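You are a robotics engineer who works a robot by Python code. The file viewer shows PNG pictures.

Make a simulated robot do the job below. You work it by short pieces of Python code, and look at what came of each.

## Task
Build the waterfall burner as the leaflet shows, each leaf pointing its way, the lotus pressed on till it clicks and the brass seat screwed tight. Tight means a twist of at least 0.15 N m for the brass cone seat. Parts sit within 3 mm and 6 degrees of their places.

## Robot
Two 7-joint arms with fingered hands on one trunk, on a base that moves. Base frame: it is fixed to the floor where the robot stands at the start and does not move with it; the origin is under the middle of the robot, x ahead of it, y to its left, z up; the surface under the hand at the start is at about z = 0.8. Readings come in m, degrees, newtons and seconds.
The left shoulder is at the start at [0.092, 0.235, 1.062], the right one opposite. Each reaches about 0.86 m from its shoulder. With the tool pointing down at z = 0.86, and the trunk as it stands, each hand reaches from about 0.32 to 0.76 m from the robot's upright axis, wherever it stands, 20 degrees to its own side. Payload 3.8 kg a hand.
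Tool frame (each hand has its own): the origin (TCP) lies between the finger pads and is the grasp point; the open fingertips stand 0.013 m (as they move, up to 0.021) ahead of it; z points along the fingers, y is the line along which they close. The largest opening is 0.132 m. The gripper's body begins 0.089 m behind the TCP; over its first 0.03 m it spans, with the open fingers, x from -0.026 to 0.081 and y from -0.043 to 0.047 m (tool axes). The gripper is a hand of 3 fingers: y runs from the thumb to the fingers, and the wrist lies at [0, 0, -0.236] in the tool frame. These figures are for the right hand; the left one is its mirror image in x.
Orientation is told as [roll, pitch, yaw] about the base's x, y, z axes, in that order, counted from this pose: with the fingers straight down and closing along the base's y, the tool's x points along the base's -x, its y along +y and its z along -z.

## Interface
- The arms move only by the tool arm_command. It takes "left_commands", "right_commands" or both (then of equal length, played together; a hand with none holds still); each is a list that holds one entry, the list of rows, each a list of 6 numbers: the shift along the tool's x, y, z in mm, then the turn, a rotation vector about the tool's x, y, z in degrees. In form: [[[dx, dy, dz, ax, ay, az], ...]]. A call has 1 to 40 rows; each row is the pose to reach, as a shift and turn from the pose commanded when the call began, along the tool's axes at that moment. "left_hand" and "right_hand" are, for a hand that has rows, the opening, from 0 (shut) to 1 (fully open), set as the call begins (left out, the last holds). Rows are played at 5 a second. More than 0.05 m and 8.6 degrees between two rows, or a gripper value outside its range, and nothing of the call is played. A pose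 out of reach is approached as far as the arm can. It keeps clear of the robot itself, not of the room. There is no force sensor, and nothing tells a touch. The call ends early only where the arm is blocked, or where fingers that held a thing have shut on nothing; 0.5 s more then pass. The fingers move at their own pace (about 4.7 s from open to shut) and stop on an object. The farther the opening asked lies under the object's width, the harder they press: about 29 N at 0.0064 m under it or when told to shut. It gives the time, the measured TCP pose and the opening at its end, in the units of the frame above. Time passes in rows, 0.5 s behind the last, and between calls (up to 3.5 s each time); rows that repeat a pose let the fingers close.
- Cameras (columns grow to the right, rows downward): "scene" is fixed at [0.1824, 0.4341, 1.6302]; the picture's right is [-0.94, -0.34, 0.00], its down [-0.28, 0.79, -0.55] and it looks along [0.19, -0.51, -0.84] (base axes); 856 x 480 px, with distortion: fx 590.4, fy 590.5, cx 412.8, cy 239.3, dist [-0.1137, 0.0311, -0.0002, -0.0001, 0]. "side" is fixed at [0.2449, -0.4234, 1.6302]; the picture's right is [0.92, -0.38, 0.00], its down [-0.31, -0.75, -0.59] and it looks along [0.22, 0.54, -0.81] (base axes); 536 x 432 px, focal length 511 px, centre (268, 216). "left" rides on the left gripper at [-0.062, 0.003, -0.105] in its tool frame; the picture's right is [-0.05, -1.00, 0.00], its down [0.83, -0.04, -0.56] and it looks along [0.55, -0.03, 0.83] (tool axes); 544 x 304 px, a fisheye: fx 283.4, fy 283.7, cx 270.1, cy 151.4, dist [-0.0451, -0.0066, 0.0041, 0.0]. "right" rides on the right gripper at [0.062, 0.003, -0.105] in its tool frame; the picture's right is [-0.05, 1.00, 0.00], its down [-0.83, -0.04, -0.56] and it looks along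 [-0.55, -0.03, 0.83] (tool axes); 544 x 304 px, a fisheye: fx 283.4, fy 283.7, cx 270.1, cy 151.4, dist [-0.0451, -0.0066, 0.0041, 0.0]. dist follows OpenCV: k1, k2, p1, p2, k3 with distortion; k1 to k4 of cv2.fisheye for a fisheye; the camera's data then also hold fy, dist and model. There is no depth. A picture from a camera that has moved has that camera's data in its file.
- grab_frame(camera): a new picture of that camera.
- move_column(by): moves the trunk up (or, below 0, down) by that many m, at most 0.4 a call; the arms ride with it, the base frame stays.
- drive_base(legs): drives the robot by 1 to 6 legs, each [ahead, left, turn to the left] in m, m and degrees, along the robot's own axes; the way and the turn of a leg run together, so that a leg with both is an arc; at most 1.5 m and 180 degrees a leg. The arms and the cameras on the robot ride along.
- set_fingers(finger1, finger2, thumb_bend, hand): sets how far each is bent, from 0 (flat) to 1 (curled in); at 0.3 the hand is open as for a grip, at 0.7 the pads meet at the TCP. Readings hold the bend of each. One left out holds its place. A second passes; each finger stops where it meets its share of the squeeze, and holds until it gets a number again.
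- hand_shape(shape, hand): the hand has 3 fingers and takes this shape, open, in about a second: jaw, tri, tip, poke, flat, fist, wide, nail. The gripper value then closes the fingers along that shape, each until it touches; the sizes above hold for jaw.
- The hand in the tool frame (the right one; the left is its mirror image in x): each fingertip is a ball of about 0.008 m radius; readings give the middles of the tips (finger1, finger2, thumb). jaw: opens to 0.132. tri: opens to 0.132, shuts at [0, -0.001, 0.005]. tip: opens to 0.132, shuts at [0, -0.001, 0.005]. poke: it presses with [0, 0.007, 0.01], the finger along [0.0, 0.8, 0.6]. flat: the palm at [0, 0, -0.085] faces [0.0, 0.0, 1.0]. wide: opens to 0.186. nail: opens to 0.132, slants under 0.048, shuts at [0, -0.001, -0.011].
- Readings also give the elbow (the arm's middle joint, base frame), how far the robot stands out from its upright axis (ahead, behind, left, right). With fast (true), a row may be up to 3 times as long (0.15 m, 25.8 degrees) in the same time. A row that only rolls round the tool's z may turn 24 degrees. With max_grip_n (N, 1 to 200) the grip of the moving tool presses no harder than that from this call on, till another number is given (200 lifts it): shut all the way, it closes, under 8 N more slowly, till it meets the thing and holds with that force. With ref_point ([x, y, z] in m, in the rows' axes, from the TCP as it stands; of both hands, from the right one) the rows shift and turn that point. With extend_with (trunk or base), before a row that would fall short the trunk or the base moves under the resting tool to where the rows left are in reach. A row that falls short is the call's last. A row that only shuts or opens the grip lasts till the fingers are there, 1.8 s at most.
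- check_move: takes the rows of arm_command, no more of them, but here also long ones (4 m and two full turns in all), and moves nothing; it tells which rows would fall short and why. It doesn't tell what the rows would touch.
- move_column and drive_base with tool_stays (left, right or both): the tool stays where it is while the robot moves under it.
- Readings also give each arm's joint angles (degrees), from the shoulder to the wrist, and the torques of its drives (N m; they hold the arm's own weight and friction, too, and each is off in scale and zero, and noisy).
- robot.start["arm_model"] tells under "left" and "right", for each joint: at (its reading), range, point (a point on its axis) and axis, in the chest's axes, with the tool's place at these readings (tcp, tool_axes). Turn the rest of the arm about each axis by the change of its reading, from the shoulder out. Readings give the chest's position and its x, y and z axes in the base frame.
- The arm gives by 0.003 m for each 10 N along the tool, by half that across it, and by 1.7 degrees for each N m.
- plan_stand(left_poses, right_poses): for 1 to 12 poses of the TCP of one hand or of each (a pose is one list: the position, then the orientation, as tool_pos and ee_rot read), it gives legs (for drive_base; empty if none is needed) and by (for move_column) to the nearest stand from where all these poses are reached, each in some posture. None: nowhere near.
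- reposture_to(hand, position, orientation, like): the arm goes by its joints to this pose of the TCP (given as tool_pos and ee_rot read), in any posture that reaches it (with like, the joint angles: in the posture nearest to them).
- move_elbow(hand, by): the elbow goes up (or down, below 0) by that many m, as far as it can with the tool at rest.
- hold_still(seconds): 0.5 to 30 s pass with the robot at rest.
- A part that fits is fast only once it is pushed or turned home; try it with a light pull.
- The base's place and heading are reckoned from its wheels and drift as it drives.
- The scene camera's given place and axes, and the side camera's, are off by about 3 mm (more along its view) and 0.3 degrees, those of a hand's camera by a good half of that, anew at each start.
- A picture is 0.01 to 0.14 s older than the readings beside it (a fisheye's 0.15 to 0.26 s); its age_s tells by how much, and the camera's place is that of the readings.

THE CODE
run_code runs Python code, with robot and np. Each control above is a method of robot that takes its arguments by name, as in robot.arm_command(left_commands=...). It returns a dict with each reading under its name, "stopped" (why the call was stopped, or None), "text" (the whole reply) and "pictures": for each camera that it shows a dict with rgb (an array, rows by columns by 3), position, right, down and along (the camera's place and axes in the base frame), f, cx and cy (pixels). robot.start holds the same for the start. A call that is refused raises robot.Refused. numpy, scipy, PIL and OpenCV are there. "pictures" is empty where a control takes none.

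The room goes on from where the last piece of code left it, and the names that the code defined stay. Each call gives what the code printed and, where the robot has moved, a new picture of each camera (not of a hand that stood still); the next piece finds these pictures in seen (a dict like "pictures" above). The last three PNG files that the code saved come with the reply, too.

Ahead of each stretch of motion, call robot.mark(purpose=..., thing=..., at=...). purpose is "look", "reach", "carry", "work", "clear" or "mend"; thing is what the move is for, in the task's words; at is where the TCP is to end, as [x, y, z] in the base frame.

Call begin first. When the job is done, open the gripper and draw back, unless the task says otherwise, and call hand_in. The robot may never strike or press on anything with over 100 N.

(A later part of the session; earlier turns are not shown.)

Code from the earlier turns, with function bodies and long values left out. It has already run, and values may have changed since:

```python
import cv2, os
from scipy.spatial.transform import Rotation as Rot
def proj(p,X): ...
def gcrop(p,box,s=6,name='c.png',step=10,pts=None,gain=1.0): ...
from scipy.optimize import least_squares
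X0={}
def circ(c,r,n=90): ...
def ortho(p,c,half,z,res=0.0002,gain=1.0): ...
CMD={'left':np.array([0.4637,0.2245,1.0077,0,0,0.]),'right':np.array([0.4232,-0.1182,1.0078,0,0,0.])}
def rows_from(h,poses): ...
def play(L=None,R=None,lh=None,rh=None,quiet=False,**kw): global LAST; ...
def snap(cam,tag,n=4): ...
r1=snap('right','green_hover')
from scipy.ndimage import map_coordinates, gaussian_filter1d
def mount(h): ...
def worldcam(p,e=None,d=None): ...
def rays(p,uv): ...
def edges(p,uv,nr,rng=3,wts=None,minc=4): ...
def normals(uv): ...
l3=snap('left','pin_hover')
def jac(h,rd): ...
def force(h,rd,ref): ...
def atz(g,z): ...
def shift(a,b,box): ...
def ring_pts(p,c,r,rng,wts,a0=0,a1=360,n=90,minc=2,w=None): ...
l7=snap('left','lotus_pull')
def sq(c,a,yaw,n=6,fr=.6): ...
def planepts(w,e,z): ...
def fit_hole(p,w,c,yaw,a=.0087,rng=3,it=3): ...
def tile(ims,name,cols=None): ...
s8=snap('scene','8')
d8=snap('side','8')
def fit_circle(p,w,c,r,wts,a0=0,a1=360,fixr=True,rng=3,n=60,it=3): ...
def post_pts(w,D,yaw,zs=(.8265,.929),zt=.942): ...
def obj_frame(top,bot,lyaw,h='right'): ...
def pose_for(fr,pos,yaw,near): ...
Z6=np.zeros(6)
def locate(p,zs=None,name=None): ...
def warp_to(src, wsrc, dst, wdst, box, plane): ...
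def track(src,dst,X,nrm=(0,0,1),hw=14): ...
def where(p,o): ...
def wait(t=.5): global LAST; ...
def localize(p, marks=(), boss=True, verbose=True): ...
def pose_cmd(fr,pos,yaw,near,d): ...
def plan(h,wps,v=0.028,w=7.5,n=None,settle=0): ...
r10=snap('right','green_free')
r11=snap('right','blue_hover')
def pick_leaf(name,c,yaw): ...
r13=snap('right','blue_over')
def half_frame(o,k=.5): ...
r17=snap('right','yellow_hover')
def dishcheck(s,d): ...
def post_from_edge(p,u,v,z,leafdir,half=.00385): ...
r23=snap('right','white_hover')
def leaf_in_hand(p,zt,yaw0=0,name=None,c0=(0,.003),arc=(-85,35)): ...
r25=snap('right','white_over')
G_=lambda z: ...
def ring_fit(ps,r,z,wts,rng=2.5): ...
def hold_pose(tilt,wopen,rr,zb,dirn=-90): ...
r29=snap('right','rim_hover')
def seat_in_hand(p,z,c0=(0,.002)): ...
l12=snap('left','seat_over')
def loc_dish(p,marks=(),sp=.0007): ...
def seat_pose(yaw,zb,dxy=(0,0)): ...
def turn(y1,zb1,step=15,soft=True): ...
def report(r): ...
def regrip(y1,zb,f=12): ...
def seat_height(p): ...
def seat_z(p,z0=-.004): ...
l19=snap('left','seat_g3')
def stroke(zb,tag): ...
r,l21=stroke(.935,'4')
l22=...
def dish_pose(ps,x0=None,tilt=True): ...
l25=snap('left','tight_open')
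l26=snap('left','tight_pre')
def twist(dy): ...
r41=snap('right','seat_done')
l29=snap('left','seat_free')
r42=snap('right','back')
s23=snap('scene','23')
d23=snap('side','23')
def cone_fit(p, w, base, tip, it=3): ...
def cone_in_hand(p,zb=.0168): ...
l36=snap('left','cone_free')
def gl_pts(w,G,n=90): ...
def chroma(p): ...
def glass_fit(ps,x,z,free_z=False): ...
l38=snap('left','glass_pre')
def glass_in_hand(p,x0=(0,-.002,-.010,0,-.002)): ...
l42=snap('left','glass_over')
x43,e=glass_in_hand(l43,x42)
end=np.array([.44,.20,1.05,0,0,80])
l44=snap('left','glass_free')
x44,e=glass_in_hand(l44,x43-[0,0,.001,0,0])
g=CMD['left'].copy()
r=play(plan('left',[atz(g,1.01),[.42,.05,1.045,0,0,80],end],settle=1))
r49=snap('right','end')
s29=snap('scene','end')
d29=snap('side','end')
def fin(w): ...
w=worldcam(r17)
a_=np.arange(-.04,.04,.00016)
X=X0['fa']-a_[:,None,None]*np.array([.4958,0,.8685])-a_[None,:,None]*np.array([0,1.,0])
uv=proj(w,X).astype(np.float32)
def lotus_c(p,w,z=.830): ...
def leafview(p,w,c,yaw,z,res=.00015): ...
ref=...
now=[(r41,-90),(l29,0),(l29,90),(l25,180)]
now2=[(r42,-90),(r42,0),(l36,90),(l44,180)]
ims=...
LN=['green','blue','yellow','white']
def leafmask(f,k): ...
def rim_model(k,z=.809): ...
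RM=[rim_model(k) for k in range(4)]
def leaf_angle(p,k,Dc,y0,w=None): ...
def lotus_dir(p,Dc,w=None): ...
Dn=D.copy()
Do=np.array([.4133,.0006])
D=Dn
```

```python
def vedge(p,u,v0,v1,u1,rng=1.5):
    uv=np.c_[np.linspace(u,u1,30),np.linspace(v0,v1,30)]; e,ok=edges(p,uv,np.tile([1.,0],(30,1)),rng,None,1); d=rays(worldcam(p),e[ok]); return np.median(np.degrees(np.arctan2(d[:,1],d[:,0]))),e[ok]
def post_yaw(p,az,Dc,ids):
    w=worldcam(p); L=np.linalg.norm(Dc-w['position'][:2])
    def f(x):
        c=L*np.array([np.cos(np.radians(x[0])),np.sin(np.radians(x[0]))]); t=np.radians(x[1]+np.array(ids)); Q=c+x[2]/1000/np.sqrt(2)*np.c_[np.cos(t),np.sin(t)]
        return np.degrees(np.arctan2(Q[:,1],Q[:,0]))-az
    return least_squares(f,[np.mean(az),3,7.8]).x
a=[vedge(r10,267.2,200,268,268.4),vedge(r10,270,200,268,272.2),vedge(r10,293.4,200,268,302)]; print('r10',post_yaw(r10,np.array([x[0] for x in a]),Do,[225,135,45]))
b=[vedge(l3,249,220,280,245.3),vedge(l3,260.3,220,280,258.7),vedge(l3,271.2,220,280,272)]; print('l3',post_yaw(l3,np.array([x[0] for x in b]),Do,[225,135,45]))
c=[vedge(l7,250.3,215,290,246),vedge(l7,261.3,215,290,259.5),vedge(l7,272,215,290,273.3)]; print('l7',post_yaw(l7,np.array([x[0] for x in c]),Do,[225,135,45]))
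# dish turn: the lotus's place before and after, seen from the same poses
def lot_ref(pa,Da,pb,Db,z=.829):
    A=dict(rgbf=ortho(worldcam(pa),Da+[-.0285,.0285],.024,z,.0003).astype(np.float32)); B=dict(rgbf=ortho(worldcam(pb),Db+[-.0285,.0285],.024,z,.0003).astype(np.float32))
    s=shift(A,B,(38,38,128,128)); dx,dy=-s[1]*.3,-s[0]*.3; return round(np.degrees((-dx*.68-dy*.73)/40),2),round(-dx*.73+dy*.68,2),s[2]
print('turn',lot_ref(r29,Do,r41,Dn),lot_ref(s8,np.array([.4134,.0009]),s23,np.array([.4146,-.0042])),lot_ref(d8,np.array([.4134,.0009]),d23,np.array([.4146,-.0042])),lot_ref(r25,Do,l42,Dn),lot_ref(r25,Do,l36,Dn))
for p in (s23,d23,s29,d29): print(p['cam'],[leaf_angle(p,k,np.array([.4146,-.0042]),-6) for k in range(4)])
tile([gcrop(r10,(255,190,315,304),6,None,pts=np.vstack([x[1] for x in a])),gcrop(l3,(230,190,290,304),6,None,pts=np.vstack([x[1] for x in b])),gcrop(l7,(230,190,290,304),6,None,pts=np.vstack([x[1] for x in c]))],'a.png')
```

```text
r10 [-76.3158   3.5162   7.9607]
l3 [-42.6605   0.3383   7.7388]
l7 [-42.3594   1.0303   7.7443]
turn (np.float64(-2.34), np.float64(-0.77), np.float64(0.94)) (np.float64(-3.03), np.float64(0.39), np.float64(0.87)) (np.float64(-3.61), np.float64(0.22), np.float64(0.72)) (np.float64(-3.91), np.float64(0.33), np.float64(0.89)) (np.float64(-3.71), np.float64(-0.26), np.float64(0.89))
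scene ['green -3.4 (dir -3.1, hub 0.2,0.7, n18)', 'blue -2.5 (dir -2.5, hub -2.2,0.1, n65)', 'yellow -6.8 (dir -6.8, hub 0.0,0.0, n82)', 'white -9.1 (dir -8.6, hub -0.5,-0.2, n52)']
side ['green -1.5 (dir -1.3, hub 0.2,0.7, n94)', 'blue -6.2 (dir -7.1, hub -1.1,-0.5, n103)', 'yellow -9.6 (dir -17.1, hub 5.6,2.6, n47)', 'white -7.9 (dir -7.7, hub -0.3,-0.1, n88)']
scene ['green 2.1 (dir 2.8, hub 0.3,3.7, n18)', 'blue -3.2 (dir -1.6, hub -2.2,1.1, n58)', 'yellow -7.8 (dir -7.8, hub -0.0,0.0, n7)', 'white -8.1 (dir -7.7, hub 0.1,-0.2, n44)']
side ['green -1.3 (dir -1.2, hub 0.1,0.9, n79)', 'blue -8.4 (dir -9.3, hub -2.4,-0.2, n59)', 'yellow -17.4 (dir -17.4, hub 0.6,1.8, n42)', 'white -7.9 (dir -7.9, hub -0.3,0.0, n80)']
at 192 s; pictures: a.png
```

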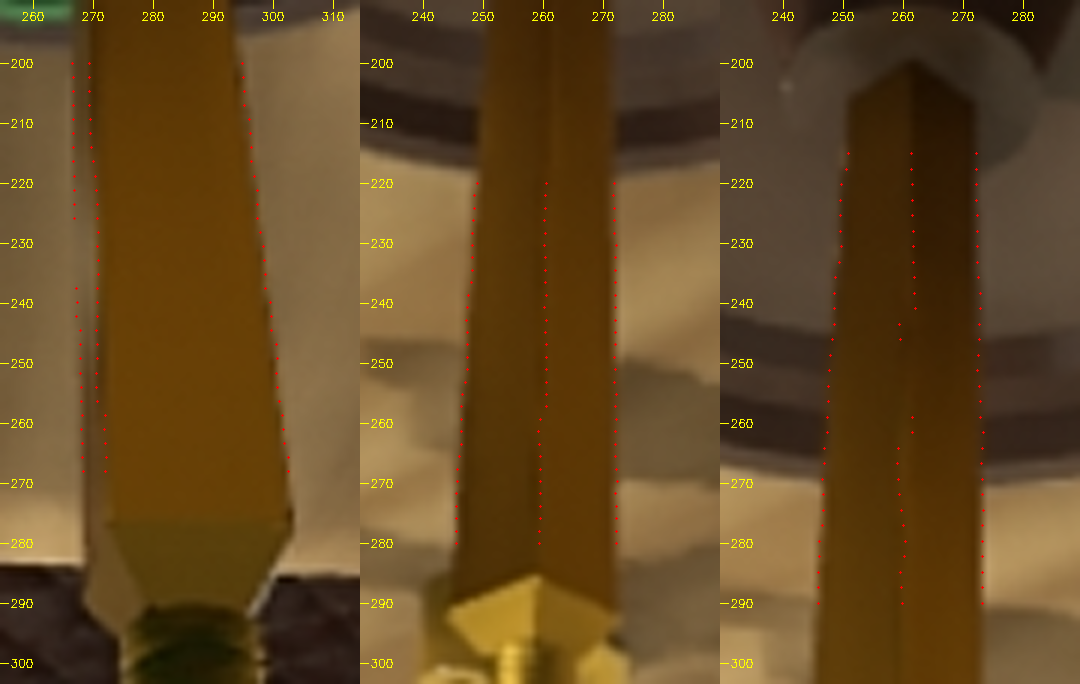

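```python
gg=np.array([.4142,-.0026,.9553,0,0,80])
robot.mark(purpose='mend',thing='glass tube',at=[float(v) for v in gg[:3]])
r=play(plan('left',[[.42,.05,1.04,0,0,80],atz(gg,1.005),gg],v=.024,settle=1),lh=.157/.186)
l46=snap('left','glass_pre2'); x46,e=glass_in_hand(l46,x44); GREF=r
assert np.hypot(*x46[:2])<.003 and -.016<x46[2]<-.009
r=play([gg],lh=0,max_grip_n=20)
l47=snap('left','glass_grip2'); x47,e=glass_in_hand(l47,x46)
r=play([gg+[0,0,z,0,0,0] for z in (.002,.006,.011,.016)]); print(force('left',r,GREF))
l48=snap('left','glass_lift3'); r50=snap('right','glass_lift3'); x48,e=glass_in_hand(l48,x47); print('dish',shift(r49,r50,(214,122,250,152)),shift(r49,r50,(258,8,290,42)))
gcrop(r50,(195,0,345,160),5,'b.png',gain=1.4)
```

```text
t 195.3 stopped None
left cmd [ 0.4142 -0.0026  0.9553  0.      0.     80.    ] | err mm [-0.3  0.1 -0.5] rot [-0.2, 0.2, 80.0] w 0.1532
   q [140.3, 46.9, -85.4, 106.7, -65.4, 83.8, 77.8] tau [14.95, 3.18, 4.89, -1.72, -0.03, 0.04, 0.01]
   tips [[-0.0128, 0.0856, -0.0017], [0.0125, 0.0861, -0.0017], [-0.0004, -0.0878, -0.0024]] [0.19, 0.18, 0.14]
glass_pre2 top [ -0.38   0.19 -10.68] bottom [0.03 0.61] 133 69 0.58
t 196.9 stopped None
left cmd [ 0.4142 -0.0026  0.9553  0.      0.     80.    ] | err mm [ 1.1 -0.6  1.3] rot [-0.3, 0.2, 79.9] w 0.1277
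   q [140.4, 47.0, -85.4, 106.8, -65.4, 83.8, 77.8] tau [14.58, 3.23, 4.55, -1.54, -0.2, -0.11, 0.04]
   tips [[-0.0113, 0.0723, 0.0045], [0.0123, 0.0722, 0.0051], [0.0, -0.0756, 0.0027]] [0.31, 0.31, 0.31]
glass_grip2 top [ -0.33  -0.14 -11.88] bottom [-0.15  0.45] 129 66 0.59
t 198.2 stopped None
left cmd [ 0.4142 -0.0026  0.9713  0.      0.     80.    ] | err mm [ 0.5 -1.2 -0.5] rot [-0.2, 0.2, 79.9] w 0.1277
   q [141.5, 47.1, -84.4, 105.6, -63.9, 85.5, 77.2] tau [15.67, 4.32, 5.47, -1.83, 0.0, 0.05, 0.01]
   tips [[-0.0113, 0.0723, 0.0045], [0.0123, 0.0722, 0.0051], [0.0, -0.0756, 0.0027]] [0.31, 0.31, 0.31]
(array([-0.1,  0.1,  2.3]), array([ 0.72,  1.14,  0.58, -0.11,  0.03,  0.01,  0.  ]))
glass_lift3 top [ -0.59  -0.14 -11.98] bottom [-0.09  0.89] 124 87 0.62
dish [-0.19  0.01  0.95] [-0.38  0.33  0.98]
at 198 s; pictures: scene, left, side, b.png
```

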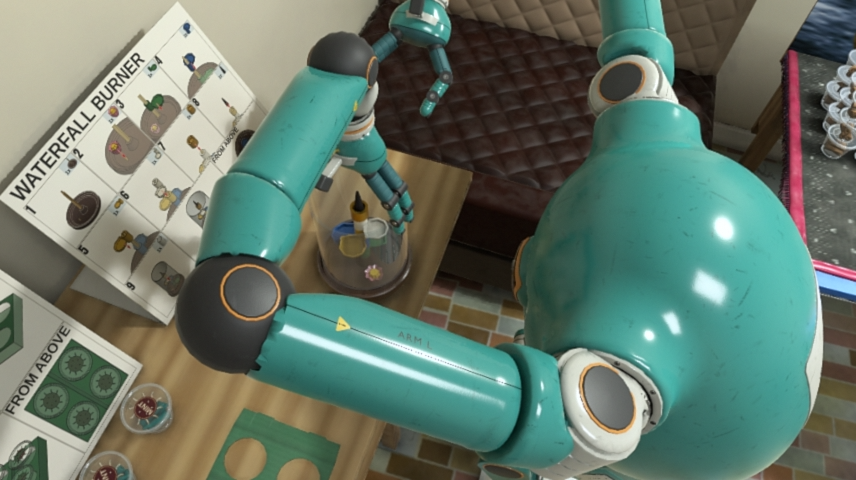

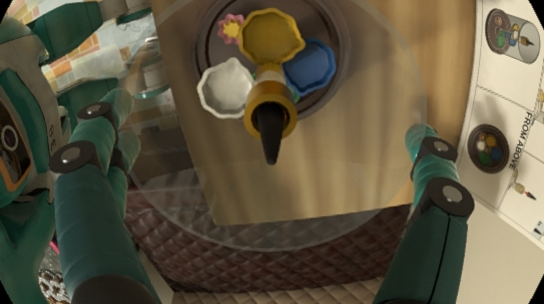

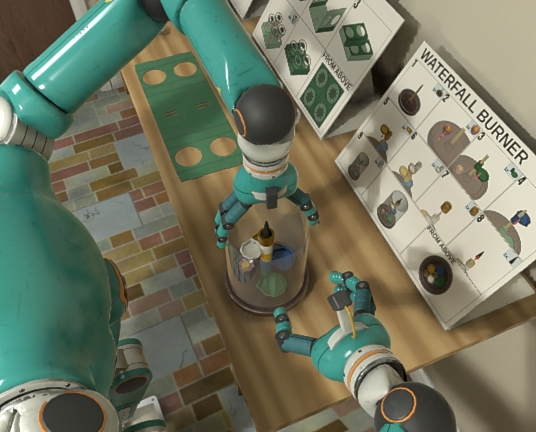

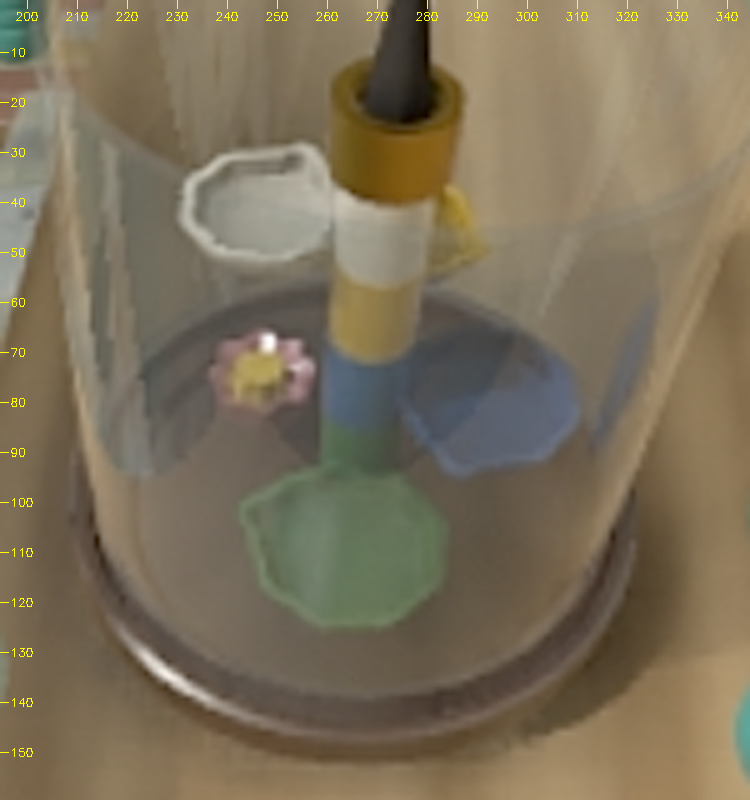

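```python
g=CMD['left'].copy(); gt=np.array([.5619,.174,.9383,0,0,80])
robot.mark(purpose='mend',thing='glass tube',at=[float(v) for v in gt[:3]])
Lp=plan('left',[atz(g,1.115),[.458,.048,1.152,0,0,80],[.520,.123,1.135,0,0,80],[.557,.168,1.03,0,0,80],atz(gt,.945)],v=.021)[:-1]+[atz(gt,z) for z in (.943,.9405,.939,.9383)]
Q=np.array(Lp); dd=np.hypot(*(Q[:,:2]-D).T); zb=Q[:,2]-.141
assert zb[(dd>.045)&(dd<.13)].min()>1.0 and dd[zb<.96][dd[zb<.96]<.15].max()<.003
r=play(Lp); print(force('left',r,l38['rd']))
l49=snap('left','glass_parked'); x49,e=glass_in_hand(l49,x48)
r=play([gt],lh=.158/.186)
l50=snap('left','glass_parked2'); x50,e=glass_in_hand(l50,x49)
# where a fingertip on a 41 mm circle first touches each leaf's clockwise side
def touch_angle(k,rr):
    for a in np.arange(-80,0,.1):
        c=rr*np.array([np.cos(np.radians(a)),np.sin(np.radians(a))])
        if np.linalg.norm(RM[k][:,:2]-c,axis=1).min()<.008: return a
print([[round(touch_angle(k,rr),1) for rr in (.039,.0408,.043)] for k in (1,2,3)])
```

```text
t 204.6 stopped None
left cmd [ 0.5619  0.174   0.9383  0.      0.     80.    ] | err mm [ 0.  -0.2  2.9] rot [-0.4, 0.2, 79.9] w 0.1277
   q [129.0, 63.8, -86.2, 88.6, -72.7, 90.2, 42.2] tau [15.17, 3.62, 4.9, -1.04, -0.23, 0.08, 0.06]
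   tips [[-0.0113, 0.0723, 0.0045], [0.0123, 0.0722, 0.0051], [0.0, -0.0756, 0.0027]] [0.31, 0.31, 0.31]
(array([ 0.8,  0.6, -2. ]), array([-1.12,  0.08, -0.54,  0.  , -0.24,  0.  ,  0.08]))
glass_parked top [  0.05  -0.56 -11.33] bottom [-0.03  0.14] 130 132 1.31
t 205.9 stopped None
left cmd [ 0.5619  0.174   0.9383  0.      0.     80.    ] | err mm [ 0.5 -0.5  0.6] rot [-0.2, 0.2, 79.9] w 0.1582
   q [128.8, 63.7, -86.2, 88.6, -72.7, 90.2, 42.2] tau [16.69, 3.05, 5.33, -1.18, 0.0, 0.05, -0.01]
   tips [[-0.0116, 0.0871, -0.0021], [0.0116, 0.0883, -0.0031], [0.0005, -0.0899, -0.0033]] [0.18, 0.17, 0.09]
glass_parked2 top [  0.59  -0.29 -13.03] bottom [ 2.68 -1.77] 137 95 1.21
[[np.float64(-57.2), np.float64(-54.9), np.float64(-51.0)], [np.float64(-53.6), np.float64(-50.3), np.float64(-40.2)], [np.float64(-43.3), np.float64(-36.9), np.float64(-32.6)]]
at 206 s; pictures: scene, left, side
```

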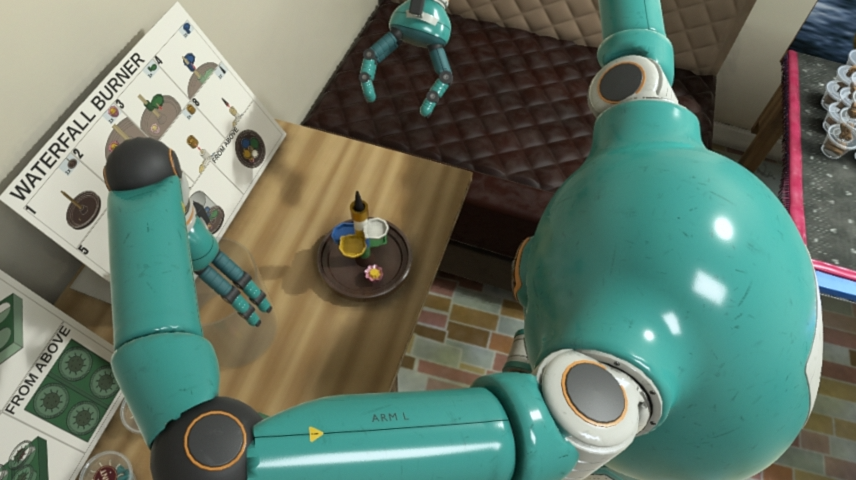

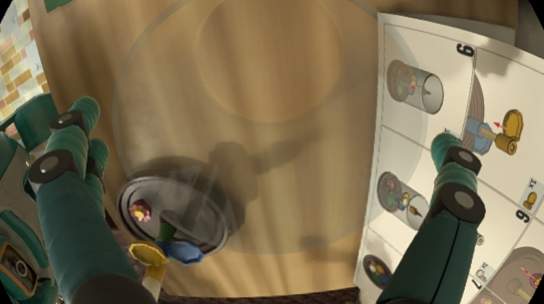

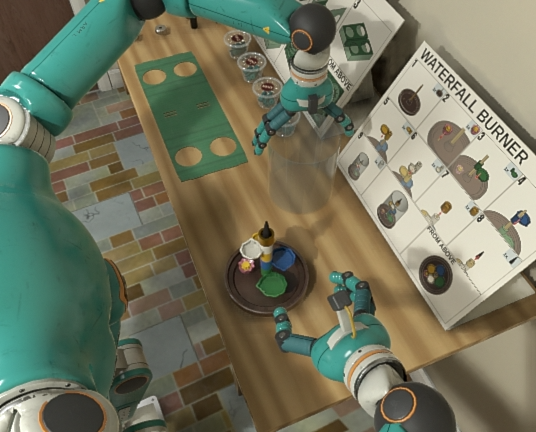

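```python
print([round(touch_angle(3,rr),1) for rr in (.028,.031,.034)])
PC=D+[-.0004,.0012]
pp=np.r_[PC,.9215,0,0,-7]
robot.mark(purpose='mend',thing='white leaf',at=[float(v) for v in pp[:3]])
g=CMD['left'].copy(); gr=CMD['right'].copy()
Lp=plan('left',[atz(g,.985),[.50,.10,1.025,0,0,50],np.r_[PC+[.004,.005],1.02,0,0,3],atz(pp,.98),pp],v=.018,settle=1)
HP=hold_pose(58,.07,.0722,.830); HP3=HP+[-.0006,-.0003,-.0045,0,0,0]
Rp=plan('right',[HP+[0,-.06,.075,0,0,0],HP+[0,-.004,.02,0,0,0],HP3+[0,0,.007,0,0,0]],n=len(Lp)-7)[:-1]+[HP3+[0,0,z,0,0,0] for z in (.0055,.0035,.0015,0)]
Rp=Rp+Rp[-1:]*(len(Lp)-len(Rp)); print(len(Lp),Lp[2])
ck=robot.check_move(left_commands=[rows_from('left',Lp)],right_commands=[rows_from('right',Rp)])['text']; print(ck); assert ck.startswith('every row')
play(Lp[:3],Rp[:3],quiet=True)
r=play(Lp[3:],Rp[3:],lh=.041/.186); report(r); REF=r
l51=snap('left','nudge0'); r51=snap('right','nudge0'); s30=snap('scene','30'); d30=snap('side','30')
loc_dish(l51,[],.001); loc_dish(r51,[],.004)
DF=np.array([.4146,-.0042])
def angles(l,r_,s,d,y):
    print(' left ',[leaf_angle(l,k,D,y[k]) for k in (1,2)]); print(' right',[leaf_angle(r_,k,D,y[k]) for k in (0,1)],'dish turn',lot_ref(r41,D,r_,D))
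    print(' scene',[leaf_angle(s,k,DF,y[k]) for k in (2,3)],'side',[leaf_angle(d,k,DF,y[k]) for k in (0,1,3)])
angles(l51,r51,s30,d30,[-2,-5,-7,-8]); print(leaf_angle(l51,3,D,-8))
tile([gcrop(l51,(170,30,370,260),3.5,None,gain=1.3,step=20),gcrop(s30,(315,180,415,295),7,None,gain=1.3)],'a.png')
```

```text
[np.float64(-62.9), np.float64(-60.8), np.float64(-57.2)]
26 [ 0.5619  0.174   0.9783  0.      0.     80.    ]
every row is in reach
left fingertips at the last pose, as now bent (base frame): [[0.437, 0.081, 0.925], [0.413, 0.085, 0.925], [0.403, -0.092, 0.926]]
right fingertips at the last pose, as now bent (base frame): [[0.454, -0.049, 0.845], [0.458, -0.062, 0.825], [0.37, -0.063, 0.826]]
t 211.6 stopped None
left cmd [ 0.4141 -0.0033  0.9215  0.      0.     -7.    ] | err mm [-0.3 -1.4 -0.4] rot [0.0, -0.1, -7.0] w 0.0403
   q [128.2, 44.6, -75.5, 108.5, -74.9, 89.8, -4.6] tau [15.39, 3.41, 5.39, -0.7, -0.06, 0.03, 0.03]
   tips [[-0.0125, 0.0286, 0.0049], [0.0122, 0.0282, 0.0046], [-0.0008, -0.0303, 0.0043]] [0.58, 0.58, 0.58]
right cmd [  0.4136  -0.0627   0.833   12.3345  57.1501 -75.4104] | err mm [ 0.4 -1.9  6.5] rot [10.7, 58.0, -76.7] w 0.0689
   q [81.0, 82.0, -66.8, 124.4, 128.9, -30.2, 22.8] tau [5.96, 7.19, 1.98, 0.13, -1.59, -0.58, -0.48]
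   tips [[0.0114, 0.0418, 0.0052], [-0.0116, 0.0435, 0.0055], [-0.0001, -0.0439, 0.0044]] [0.49, 0.49, 0.49]
t 211.6 yaw -7.0 [0.0, -0.1, -7.0] z 0.9211 err [-0.3 -1.4 -0.4] F [-0.1  0.5 -0.1] tau7 0.03 q7 -4.6 w 0.0403 | right F [  2.6  -0.2 -15.9]
nudge0 d [ 0.07 -0.93  1.29] [-0.05  0.    0.01]
nudge0 d [0.71 0.02 6.07] [0.16 0.32 0.07]
 left  ['blue -4.1 (dir -5.4, hub -1.3,-0.8, n96)', 'yellow -7.0 (dir -6.4, hub -0.4,-0.1, n29)']
 right ['green -1.2 (dir -1.6, hub -0.2,1.8, n103)', 'blue -4.7 (dir -3.5, hub -1.7,0.9, n69)'] dish turn (np.float64(0.06), np.float64(0.17), np.float64(0.99))
 scene ['yellow -6.4 (dir -6.1, hub -0.2,0.1, n71)', 'white -7.3 (dir -7.3, hub -0.6,0.1, n55)'] side ['green -1.3 (dir -1.1, hub 0.2,0.7, n94)', 'blue -6.2 (dir -7.1, hub -1.2,-0.5, n76)', 'white -6.5 (dir -6.7, hub -0.4,0.1, n81)']
white -8.3 (dir -8.7, hub -0.0,0.2, n11)
at 212 s; pictures: scene, right, left, side, a.png
```

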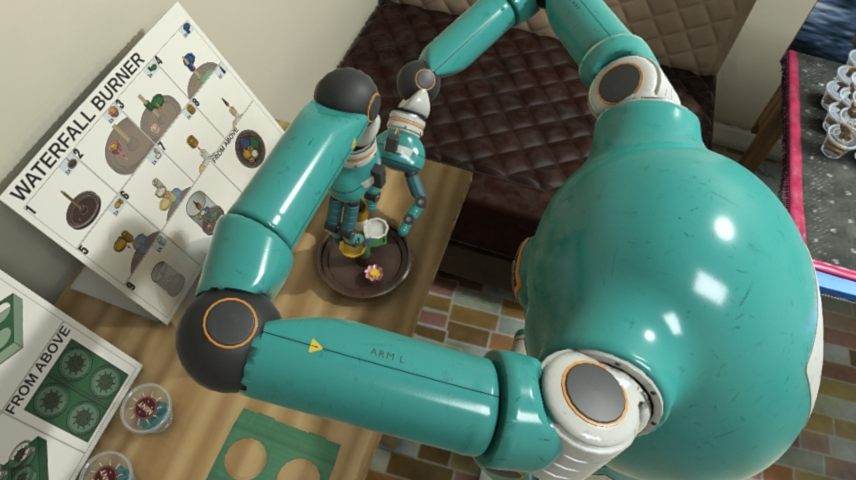

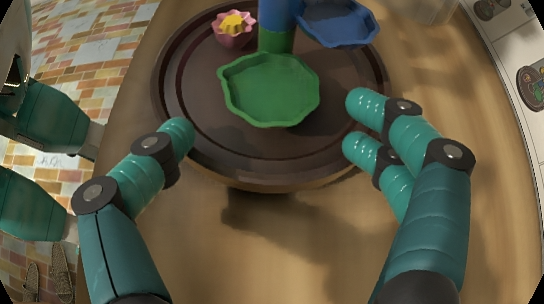

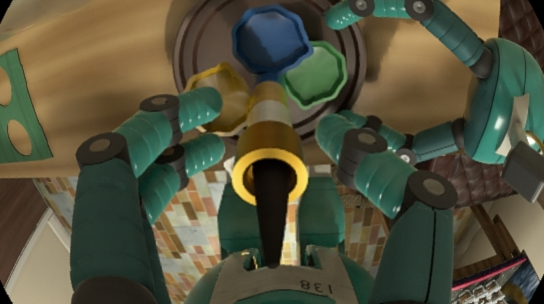

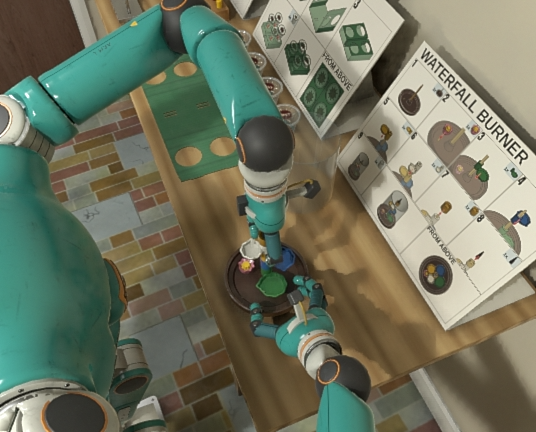

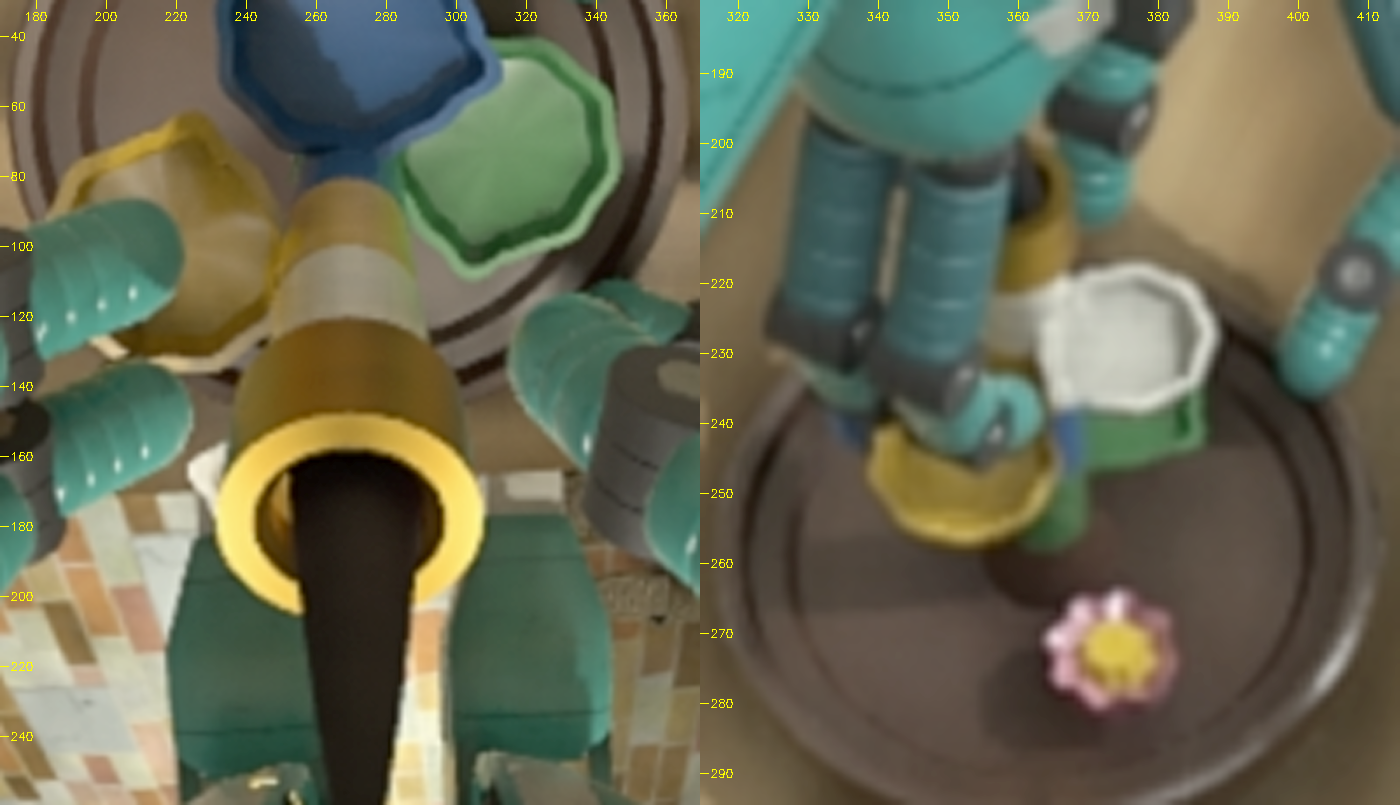

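```python
from PIL import Image
def save(p,name,k=2):
    im=Image.fromarray(np.clip(p['rgbf'],0,255).astype(np.uint8)); im=im.resize((im.width*k,im.height*k),Image.BICUBIC); im.save(name)
save(l51,'a.png');save(r51,'b.png');save(s30,'c.png')
```

```text
at 212 s; pictures: a.png, b.png, c.png
```

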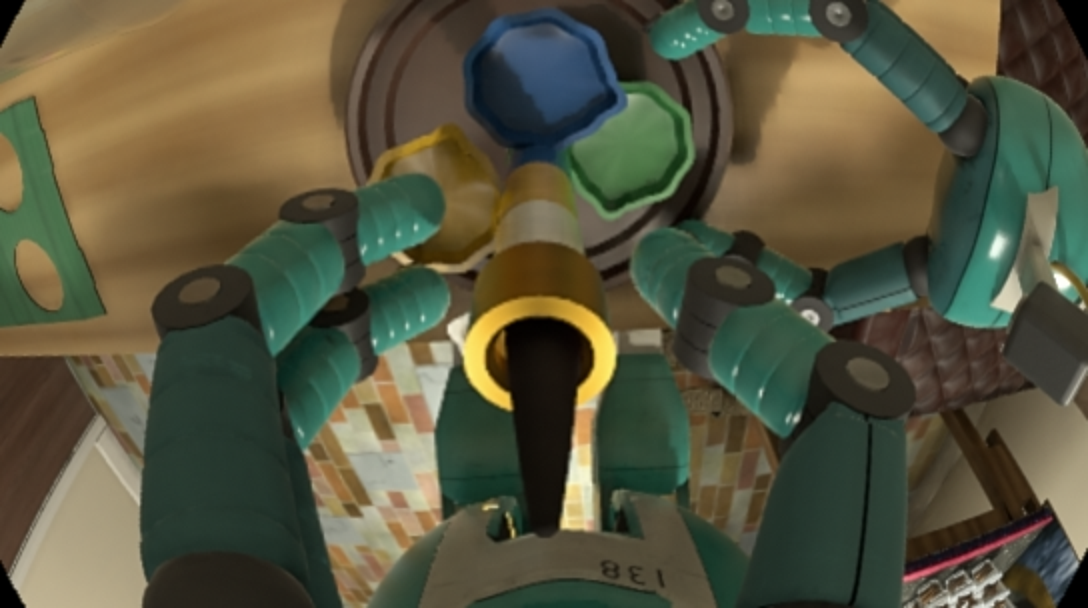

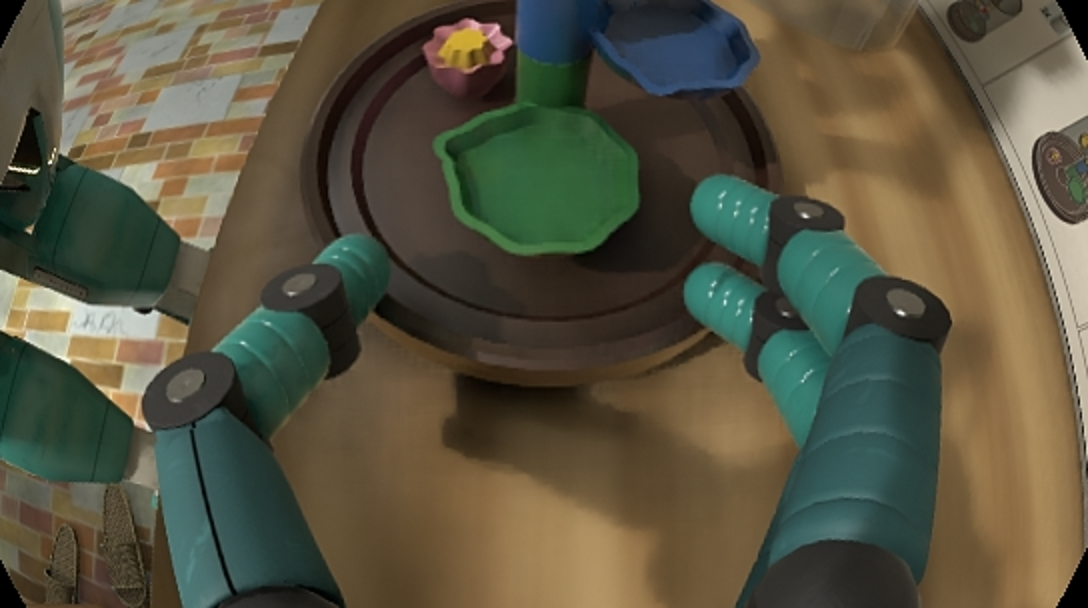

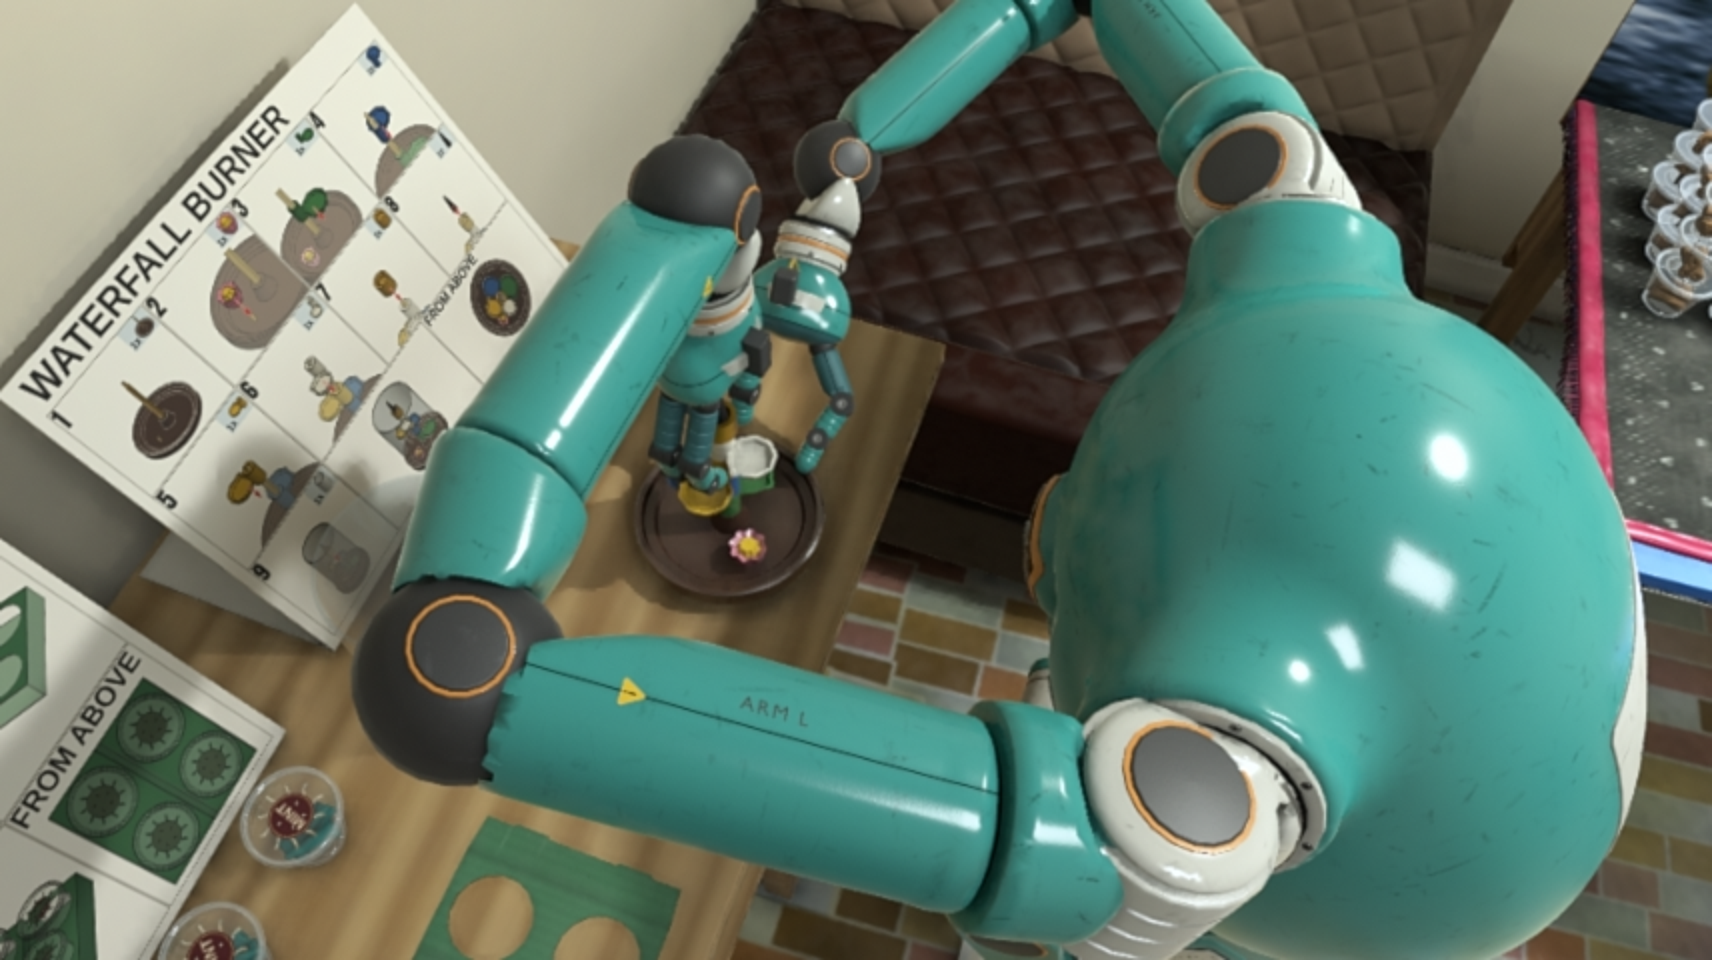

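```python
robot.mark(purpose='mend',thing='white leaf',at=[0.4141,-0.0033,0.9215])
def yawto(y1,n):
    g=CMD['left'].copy(); y0=g[5]; out=[]
    for k in range(1,n+1):
        q=g.copy(); q[5]=y0+(y1-y0)*np.sin(np.pi/2*k/n); out.append(q)
    r=play(out,quiet=True); report(r); print(r['left_fingertips']); return r
print(REF['left_joint torques'],REF['left_fingertips'])
r=yawto(2.5,4)
l52=snap('left','l52'); r52=snap('right','r52'); s31=snap('scene','s31'); d31=snap('side','d31')
loc_dish(l52,[],.001); loc_dish(r52,[],.004)
angles(l52,r52,s31,d31,[-1.5,-5,-7,-5])
tile([gcrop(l51,(180,100,300,200),6,None),gcrop(l52,(180,100,300,200),6,None),gcrop(s30,(325,190,405,270),8,None),gcrop(s31,(325,190,405,270),8,None)],'a.png',2)
```

```text
[15.39, 3.41, 5.39, -0.7, -0.06, 0.03, 0.03] [[-0.0125, 0.0286, 0.0049], [0.0122, 0.0282, 0.0046], [-0.0008, -0.0303, 0.0043]]
t 212.8 yaw 2.5 [0.1, -0.2, 2.2] z 0.9213 err [ 0.  -1.4 -0.2] F [-0.2  0.8  0.6] tau7 -0.05 q7 4.4 w 0.0403 | right F [  2.2   0.3 -16.4]
[[-0.0125, 0.0286, 0.0049], [0.0122, 0.0282, 0.0046], [-0.0008, -0.0303, 0.0043]]
l52 d [-0.38 -1.24  0.39] [-0.08 -0.01  0.01]
r52 d [ 0.69 -0.32  6.3 ] [0.17 0.33 0.08]
 left  ['blue -4.5 (dir -5.3, hub -1.2,-0.4, n88)', 'yellow -6.8 (dir -6.5, hub -0.2,-0.0, n32)']
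 right ['green -1.2 (dir -1.6, hub -0.2,1.8, n105)', 'blue -4.4 (dir -3.4, hub -1.8,0.7, n74)'] dish turn (np.float64(-0.03), np.float64(0.18), np.float64(0.99))
 scene ['yellow -6.2 (dir -6.0, hub -0.1,0.1, n62)', 'white -7.3 (dir -7.4, hub -0.6,0.1, n55)'] side ['green -1.3 (dir -1.1, hub 0.2,0.7, n94)', 'blue -6.2 (dir -6.8, hub -1.1,-0.3, n75)', 'white -6.7 (dir -6.7, hub -0.4,0.0, n79)']
at 213 s; pictures: scene, left, side, a.png
```

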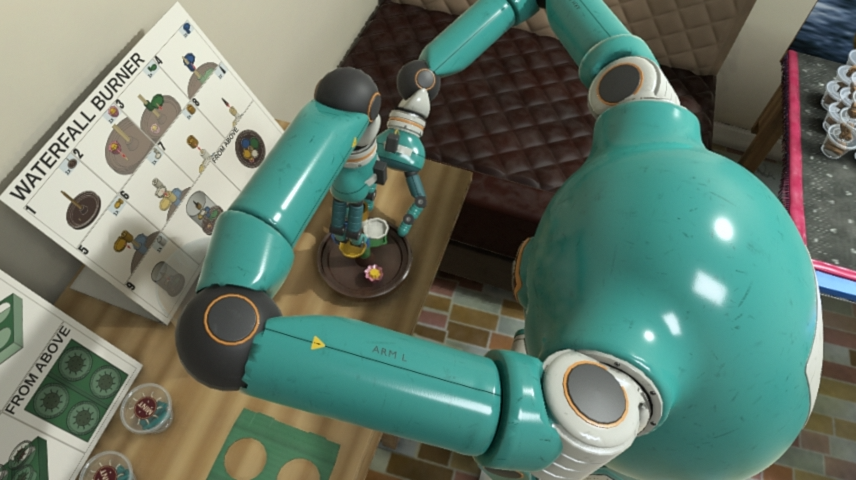

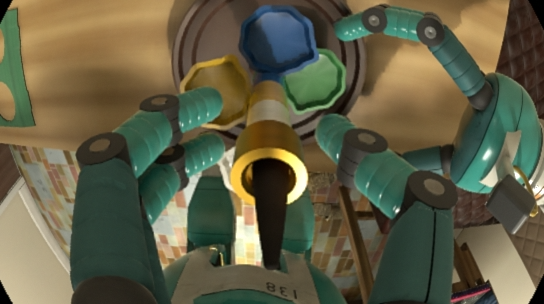

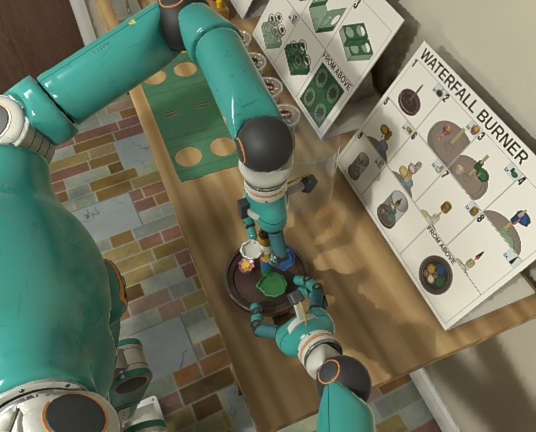

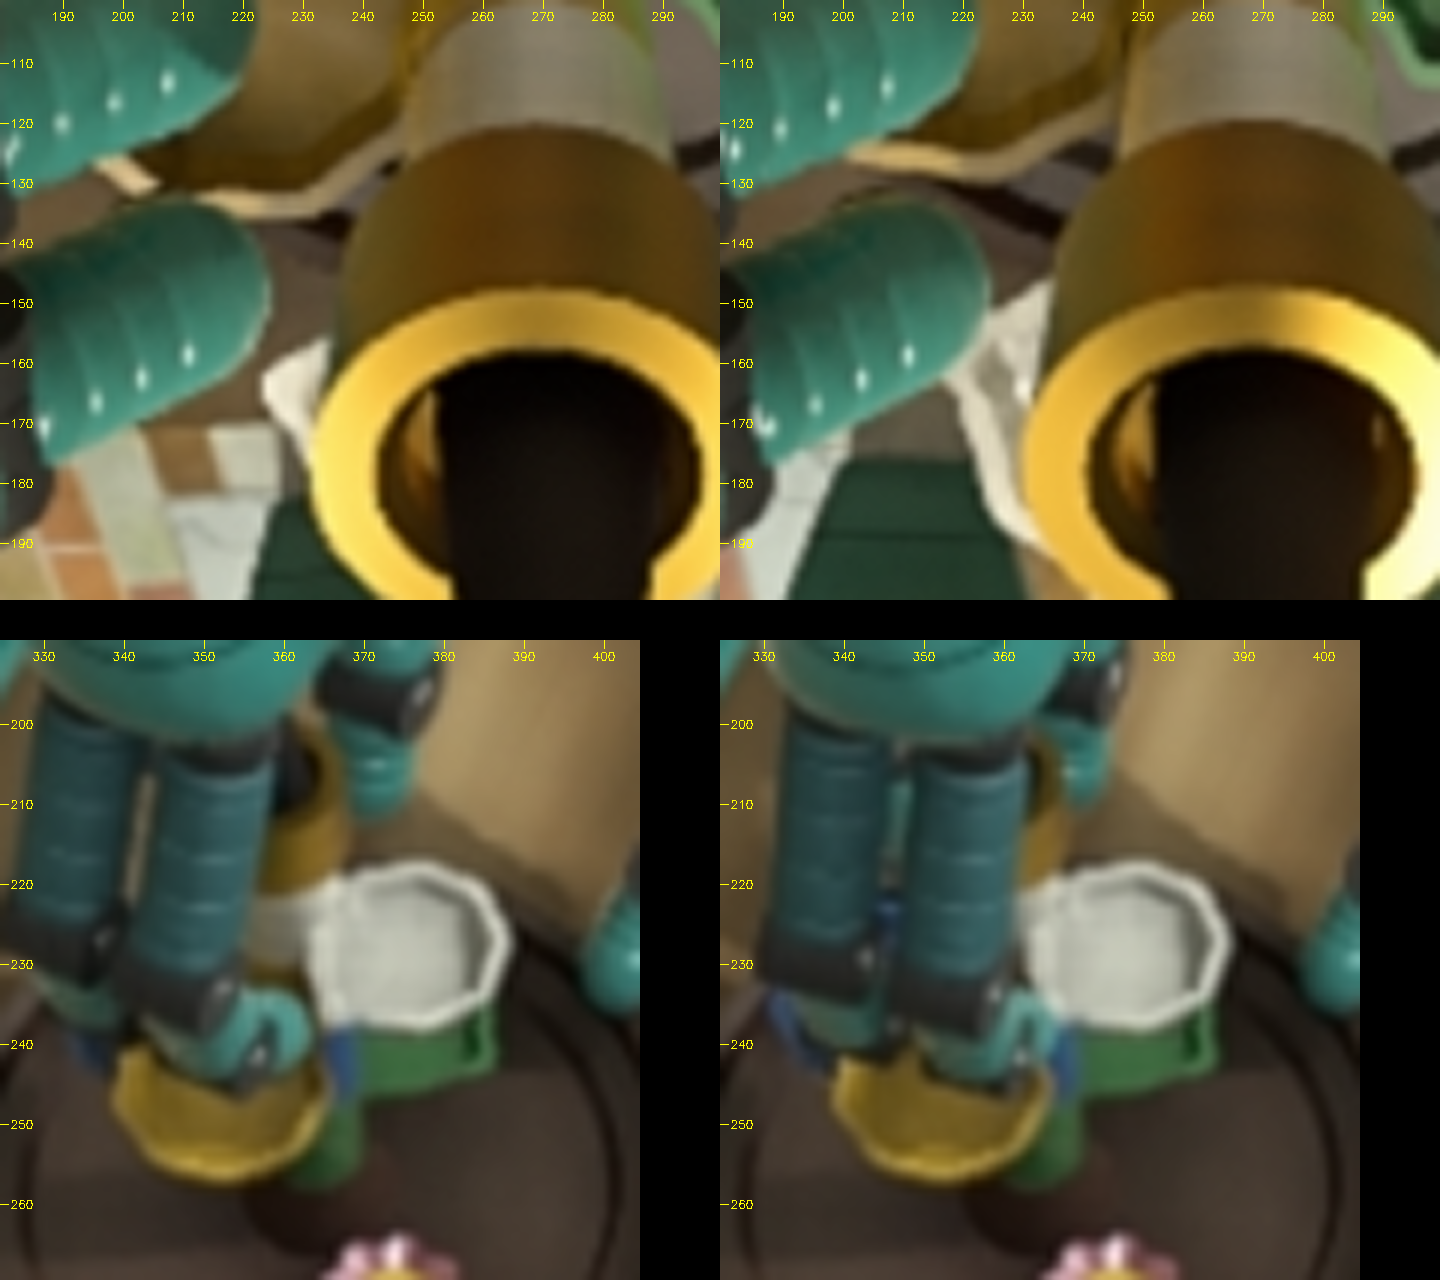

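```python
r=yawto(7.0,3)
l53=snap('left','l53'); r53=snap('right','r53'); s32=snap('scene','s32'); d32=snap('side','d32')
loc_dish(l53,[],.001); loc_dish(r53,[],.004)
angles(l53,r53,s32,d32,[-1.5,-5,-6,-5])
tile([gcrop(l52,(180,100,300,200),6,None),gcrop(l53,(180,100,300,200),6,None),gcrop(s31,(325,190,405,270),8,None),gcrop(s32,(325,190,405,270),8,None)],'a.png',2)
print(r['left_joint torques'])
```

```text
t 213.9 yaw 7.0 [0.0, -0.3, 7.0] z 0.921 err [-0.1 -1.1 -0.5] F [-0.4  1.   0.5] tau7 -0.04 q7 8.9 w 0.0403 | right F [  2.   -0.4 -15.8]
[[-0.0125, 0.0286, 0.0049], [0.0122, 0.0282, 0.0046], [-0.0008, -0.0303, 0.0043]]
l53 d [-0.75 -0.85  0.02] [-0.1  -0.    0.02]
r53 d [ 1.06 -0.13  6.34] [0.19 0.33 0.07]
 left  ['blue -4.3 (dir -5.2, hub -1.0,-0.5, n97)', 'yellow -7.0 (dir -6.8, hub -0.1,-0.0, n32)']
 right ['green -1.3 (dir -1.6, hub -0.1,1.8, n102)', 'blue -4.5 (dir -3.3, hub -1.7,0.9, n73)'] dish turn (np.float64(-0.12), np.float64(0.36), np.float64(0.99))
 scene ['yellow -6.0 (dir -5.9, hub -0.1,0.1, n58)', 'white -7.2 (dir -7.3, hub -0.6,0.1, n55)'] side ['green -1.2 (dir -1.0, hub 0.1,0.6, n93)', 'blue -6.4 (dir -6.4, hub -0.6,0.1, n70)', 'white -7.0 (dir -7.0, hub -0.4,0.0, n82)']
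[14.94, 3.94, 5.6, -1.32, 0.05, 0.15, -0.04]
at 214 s; pictures: scene, left, side, a.png
```

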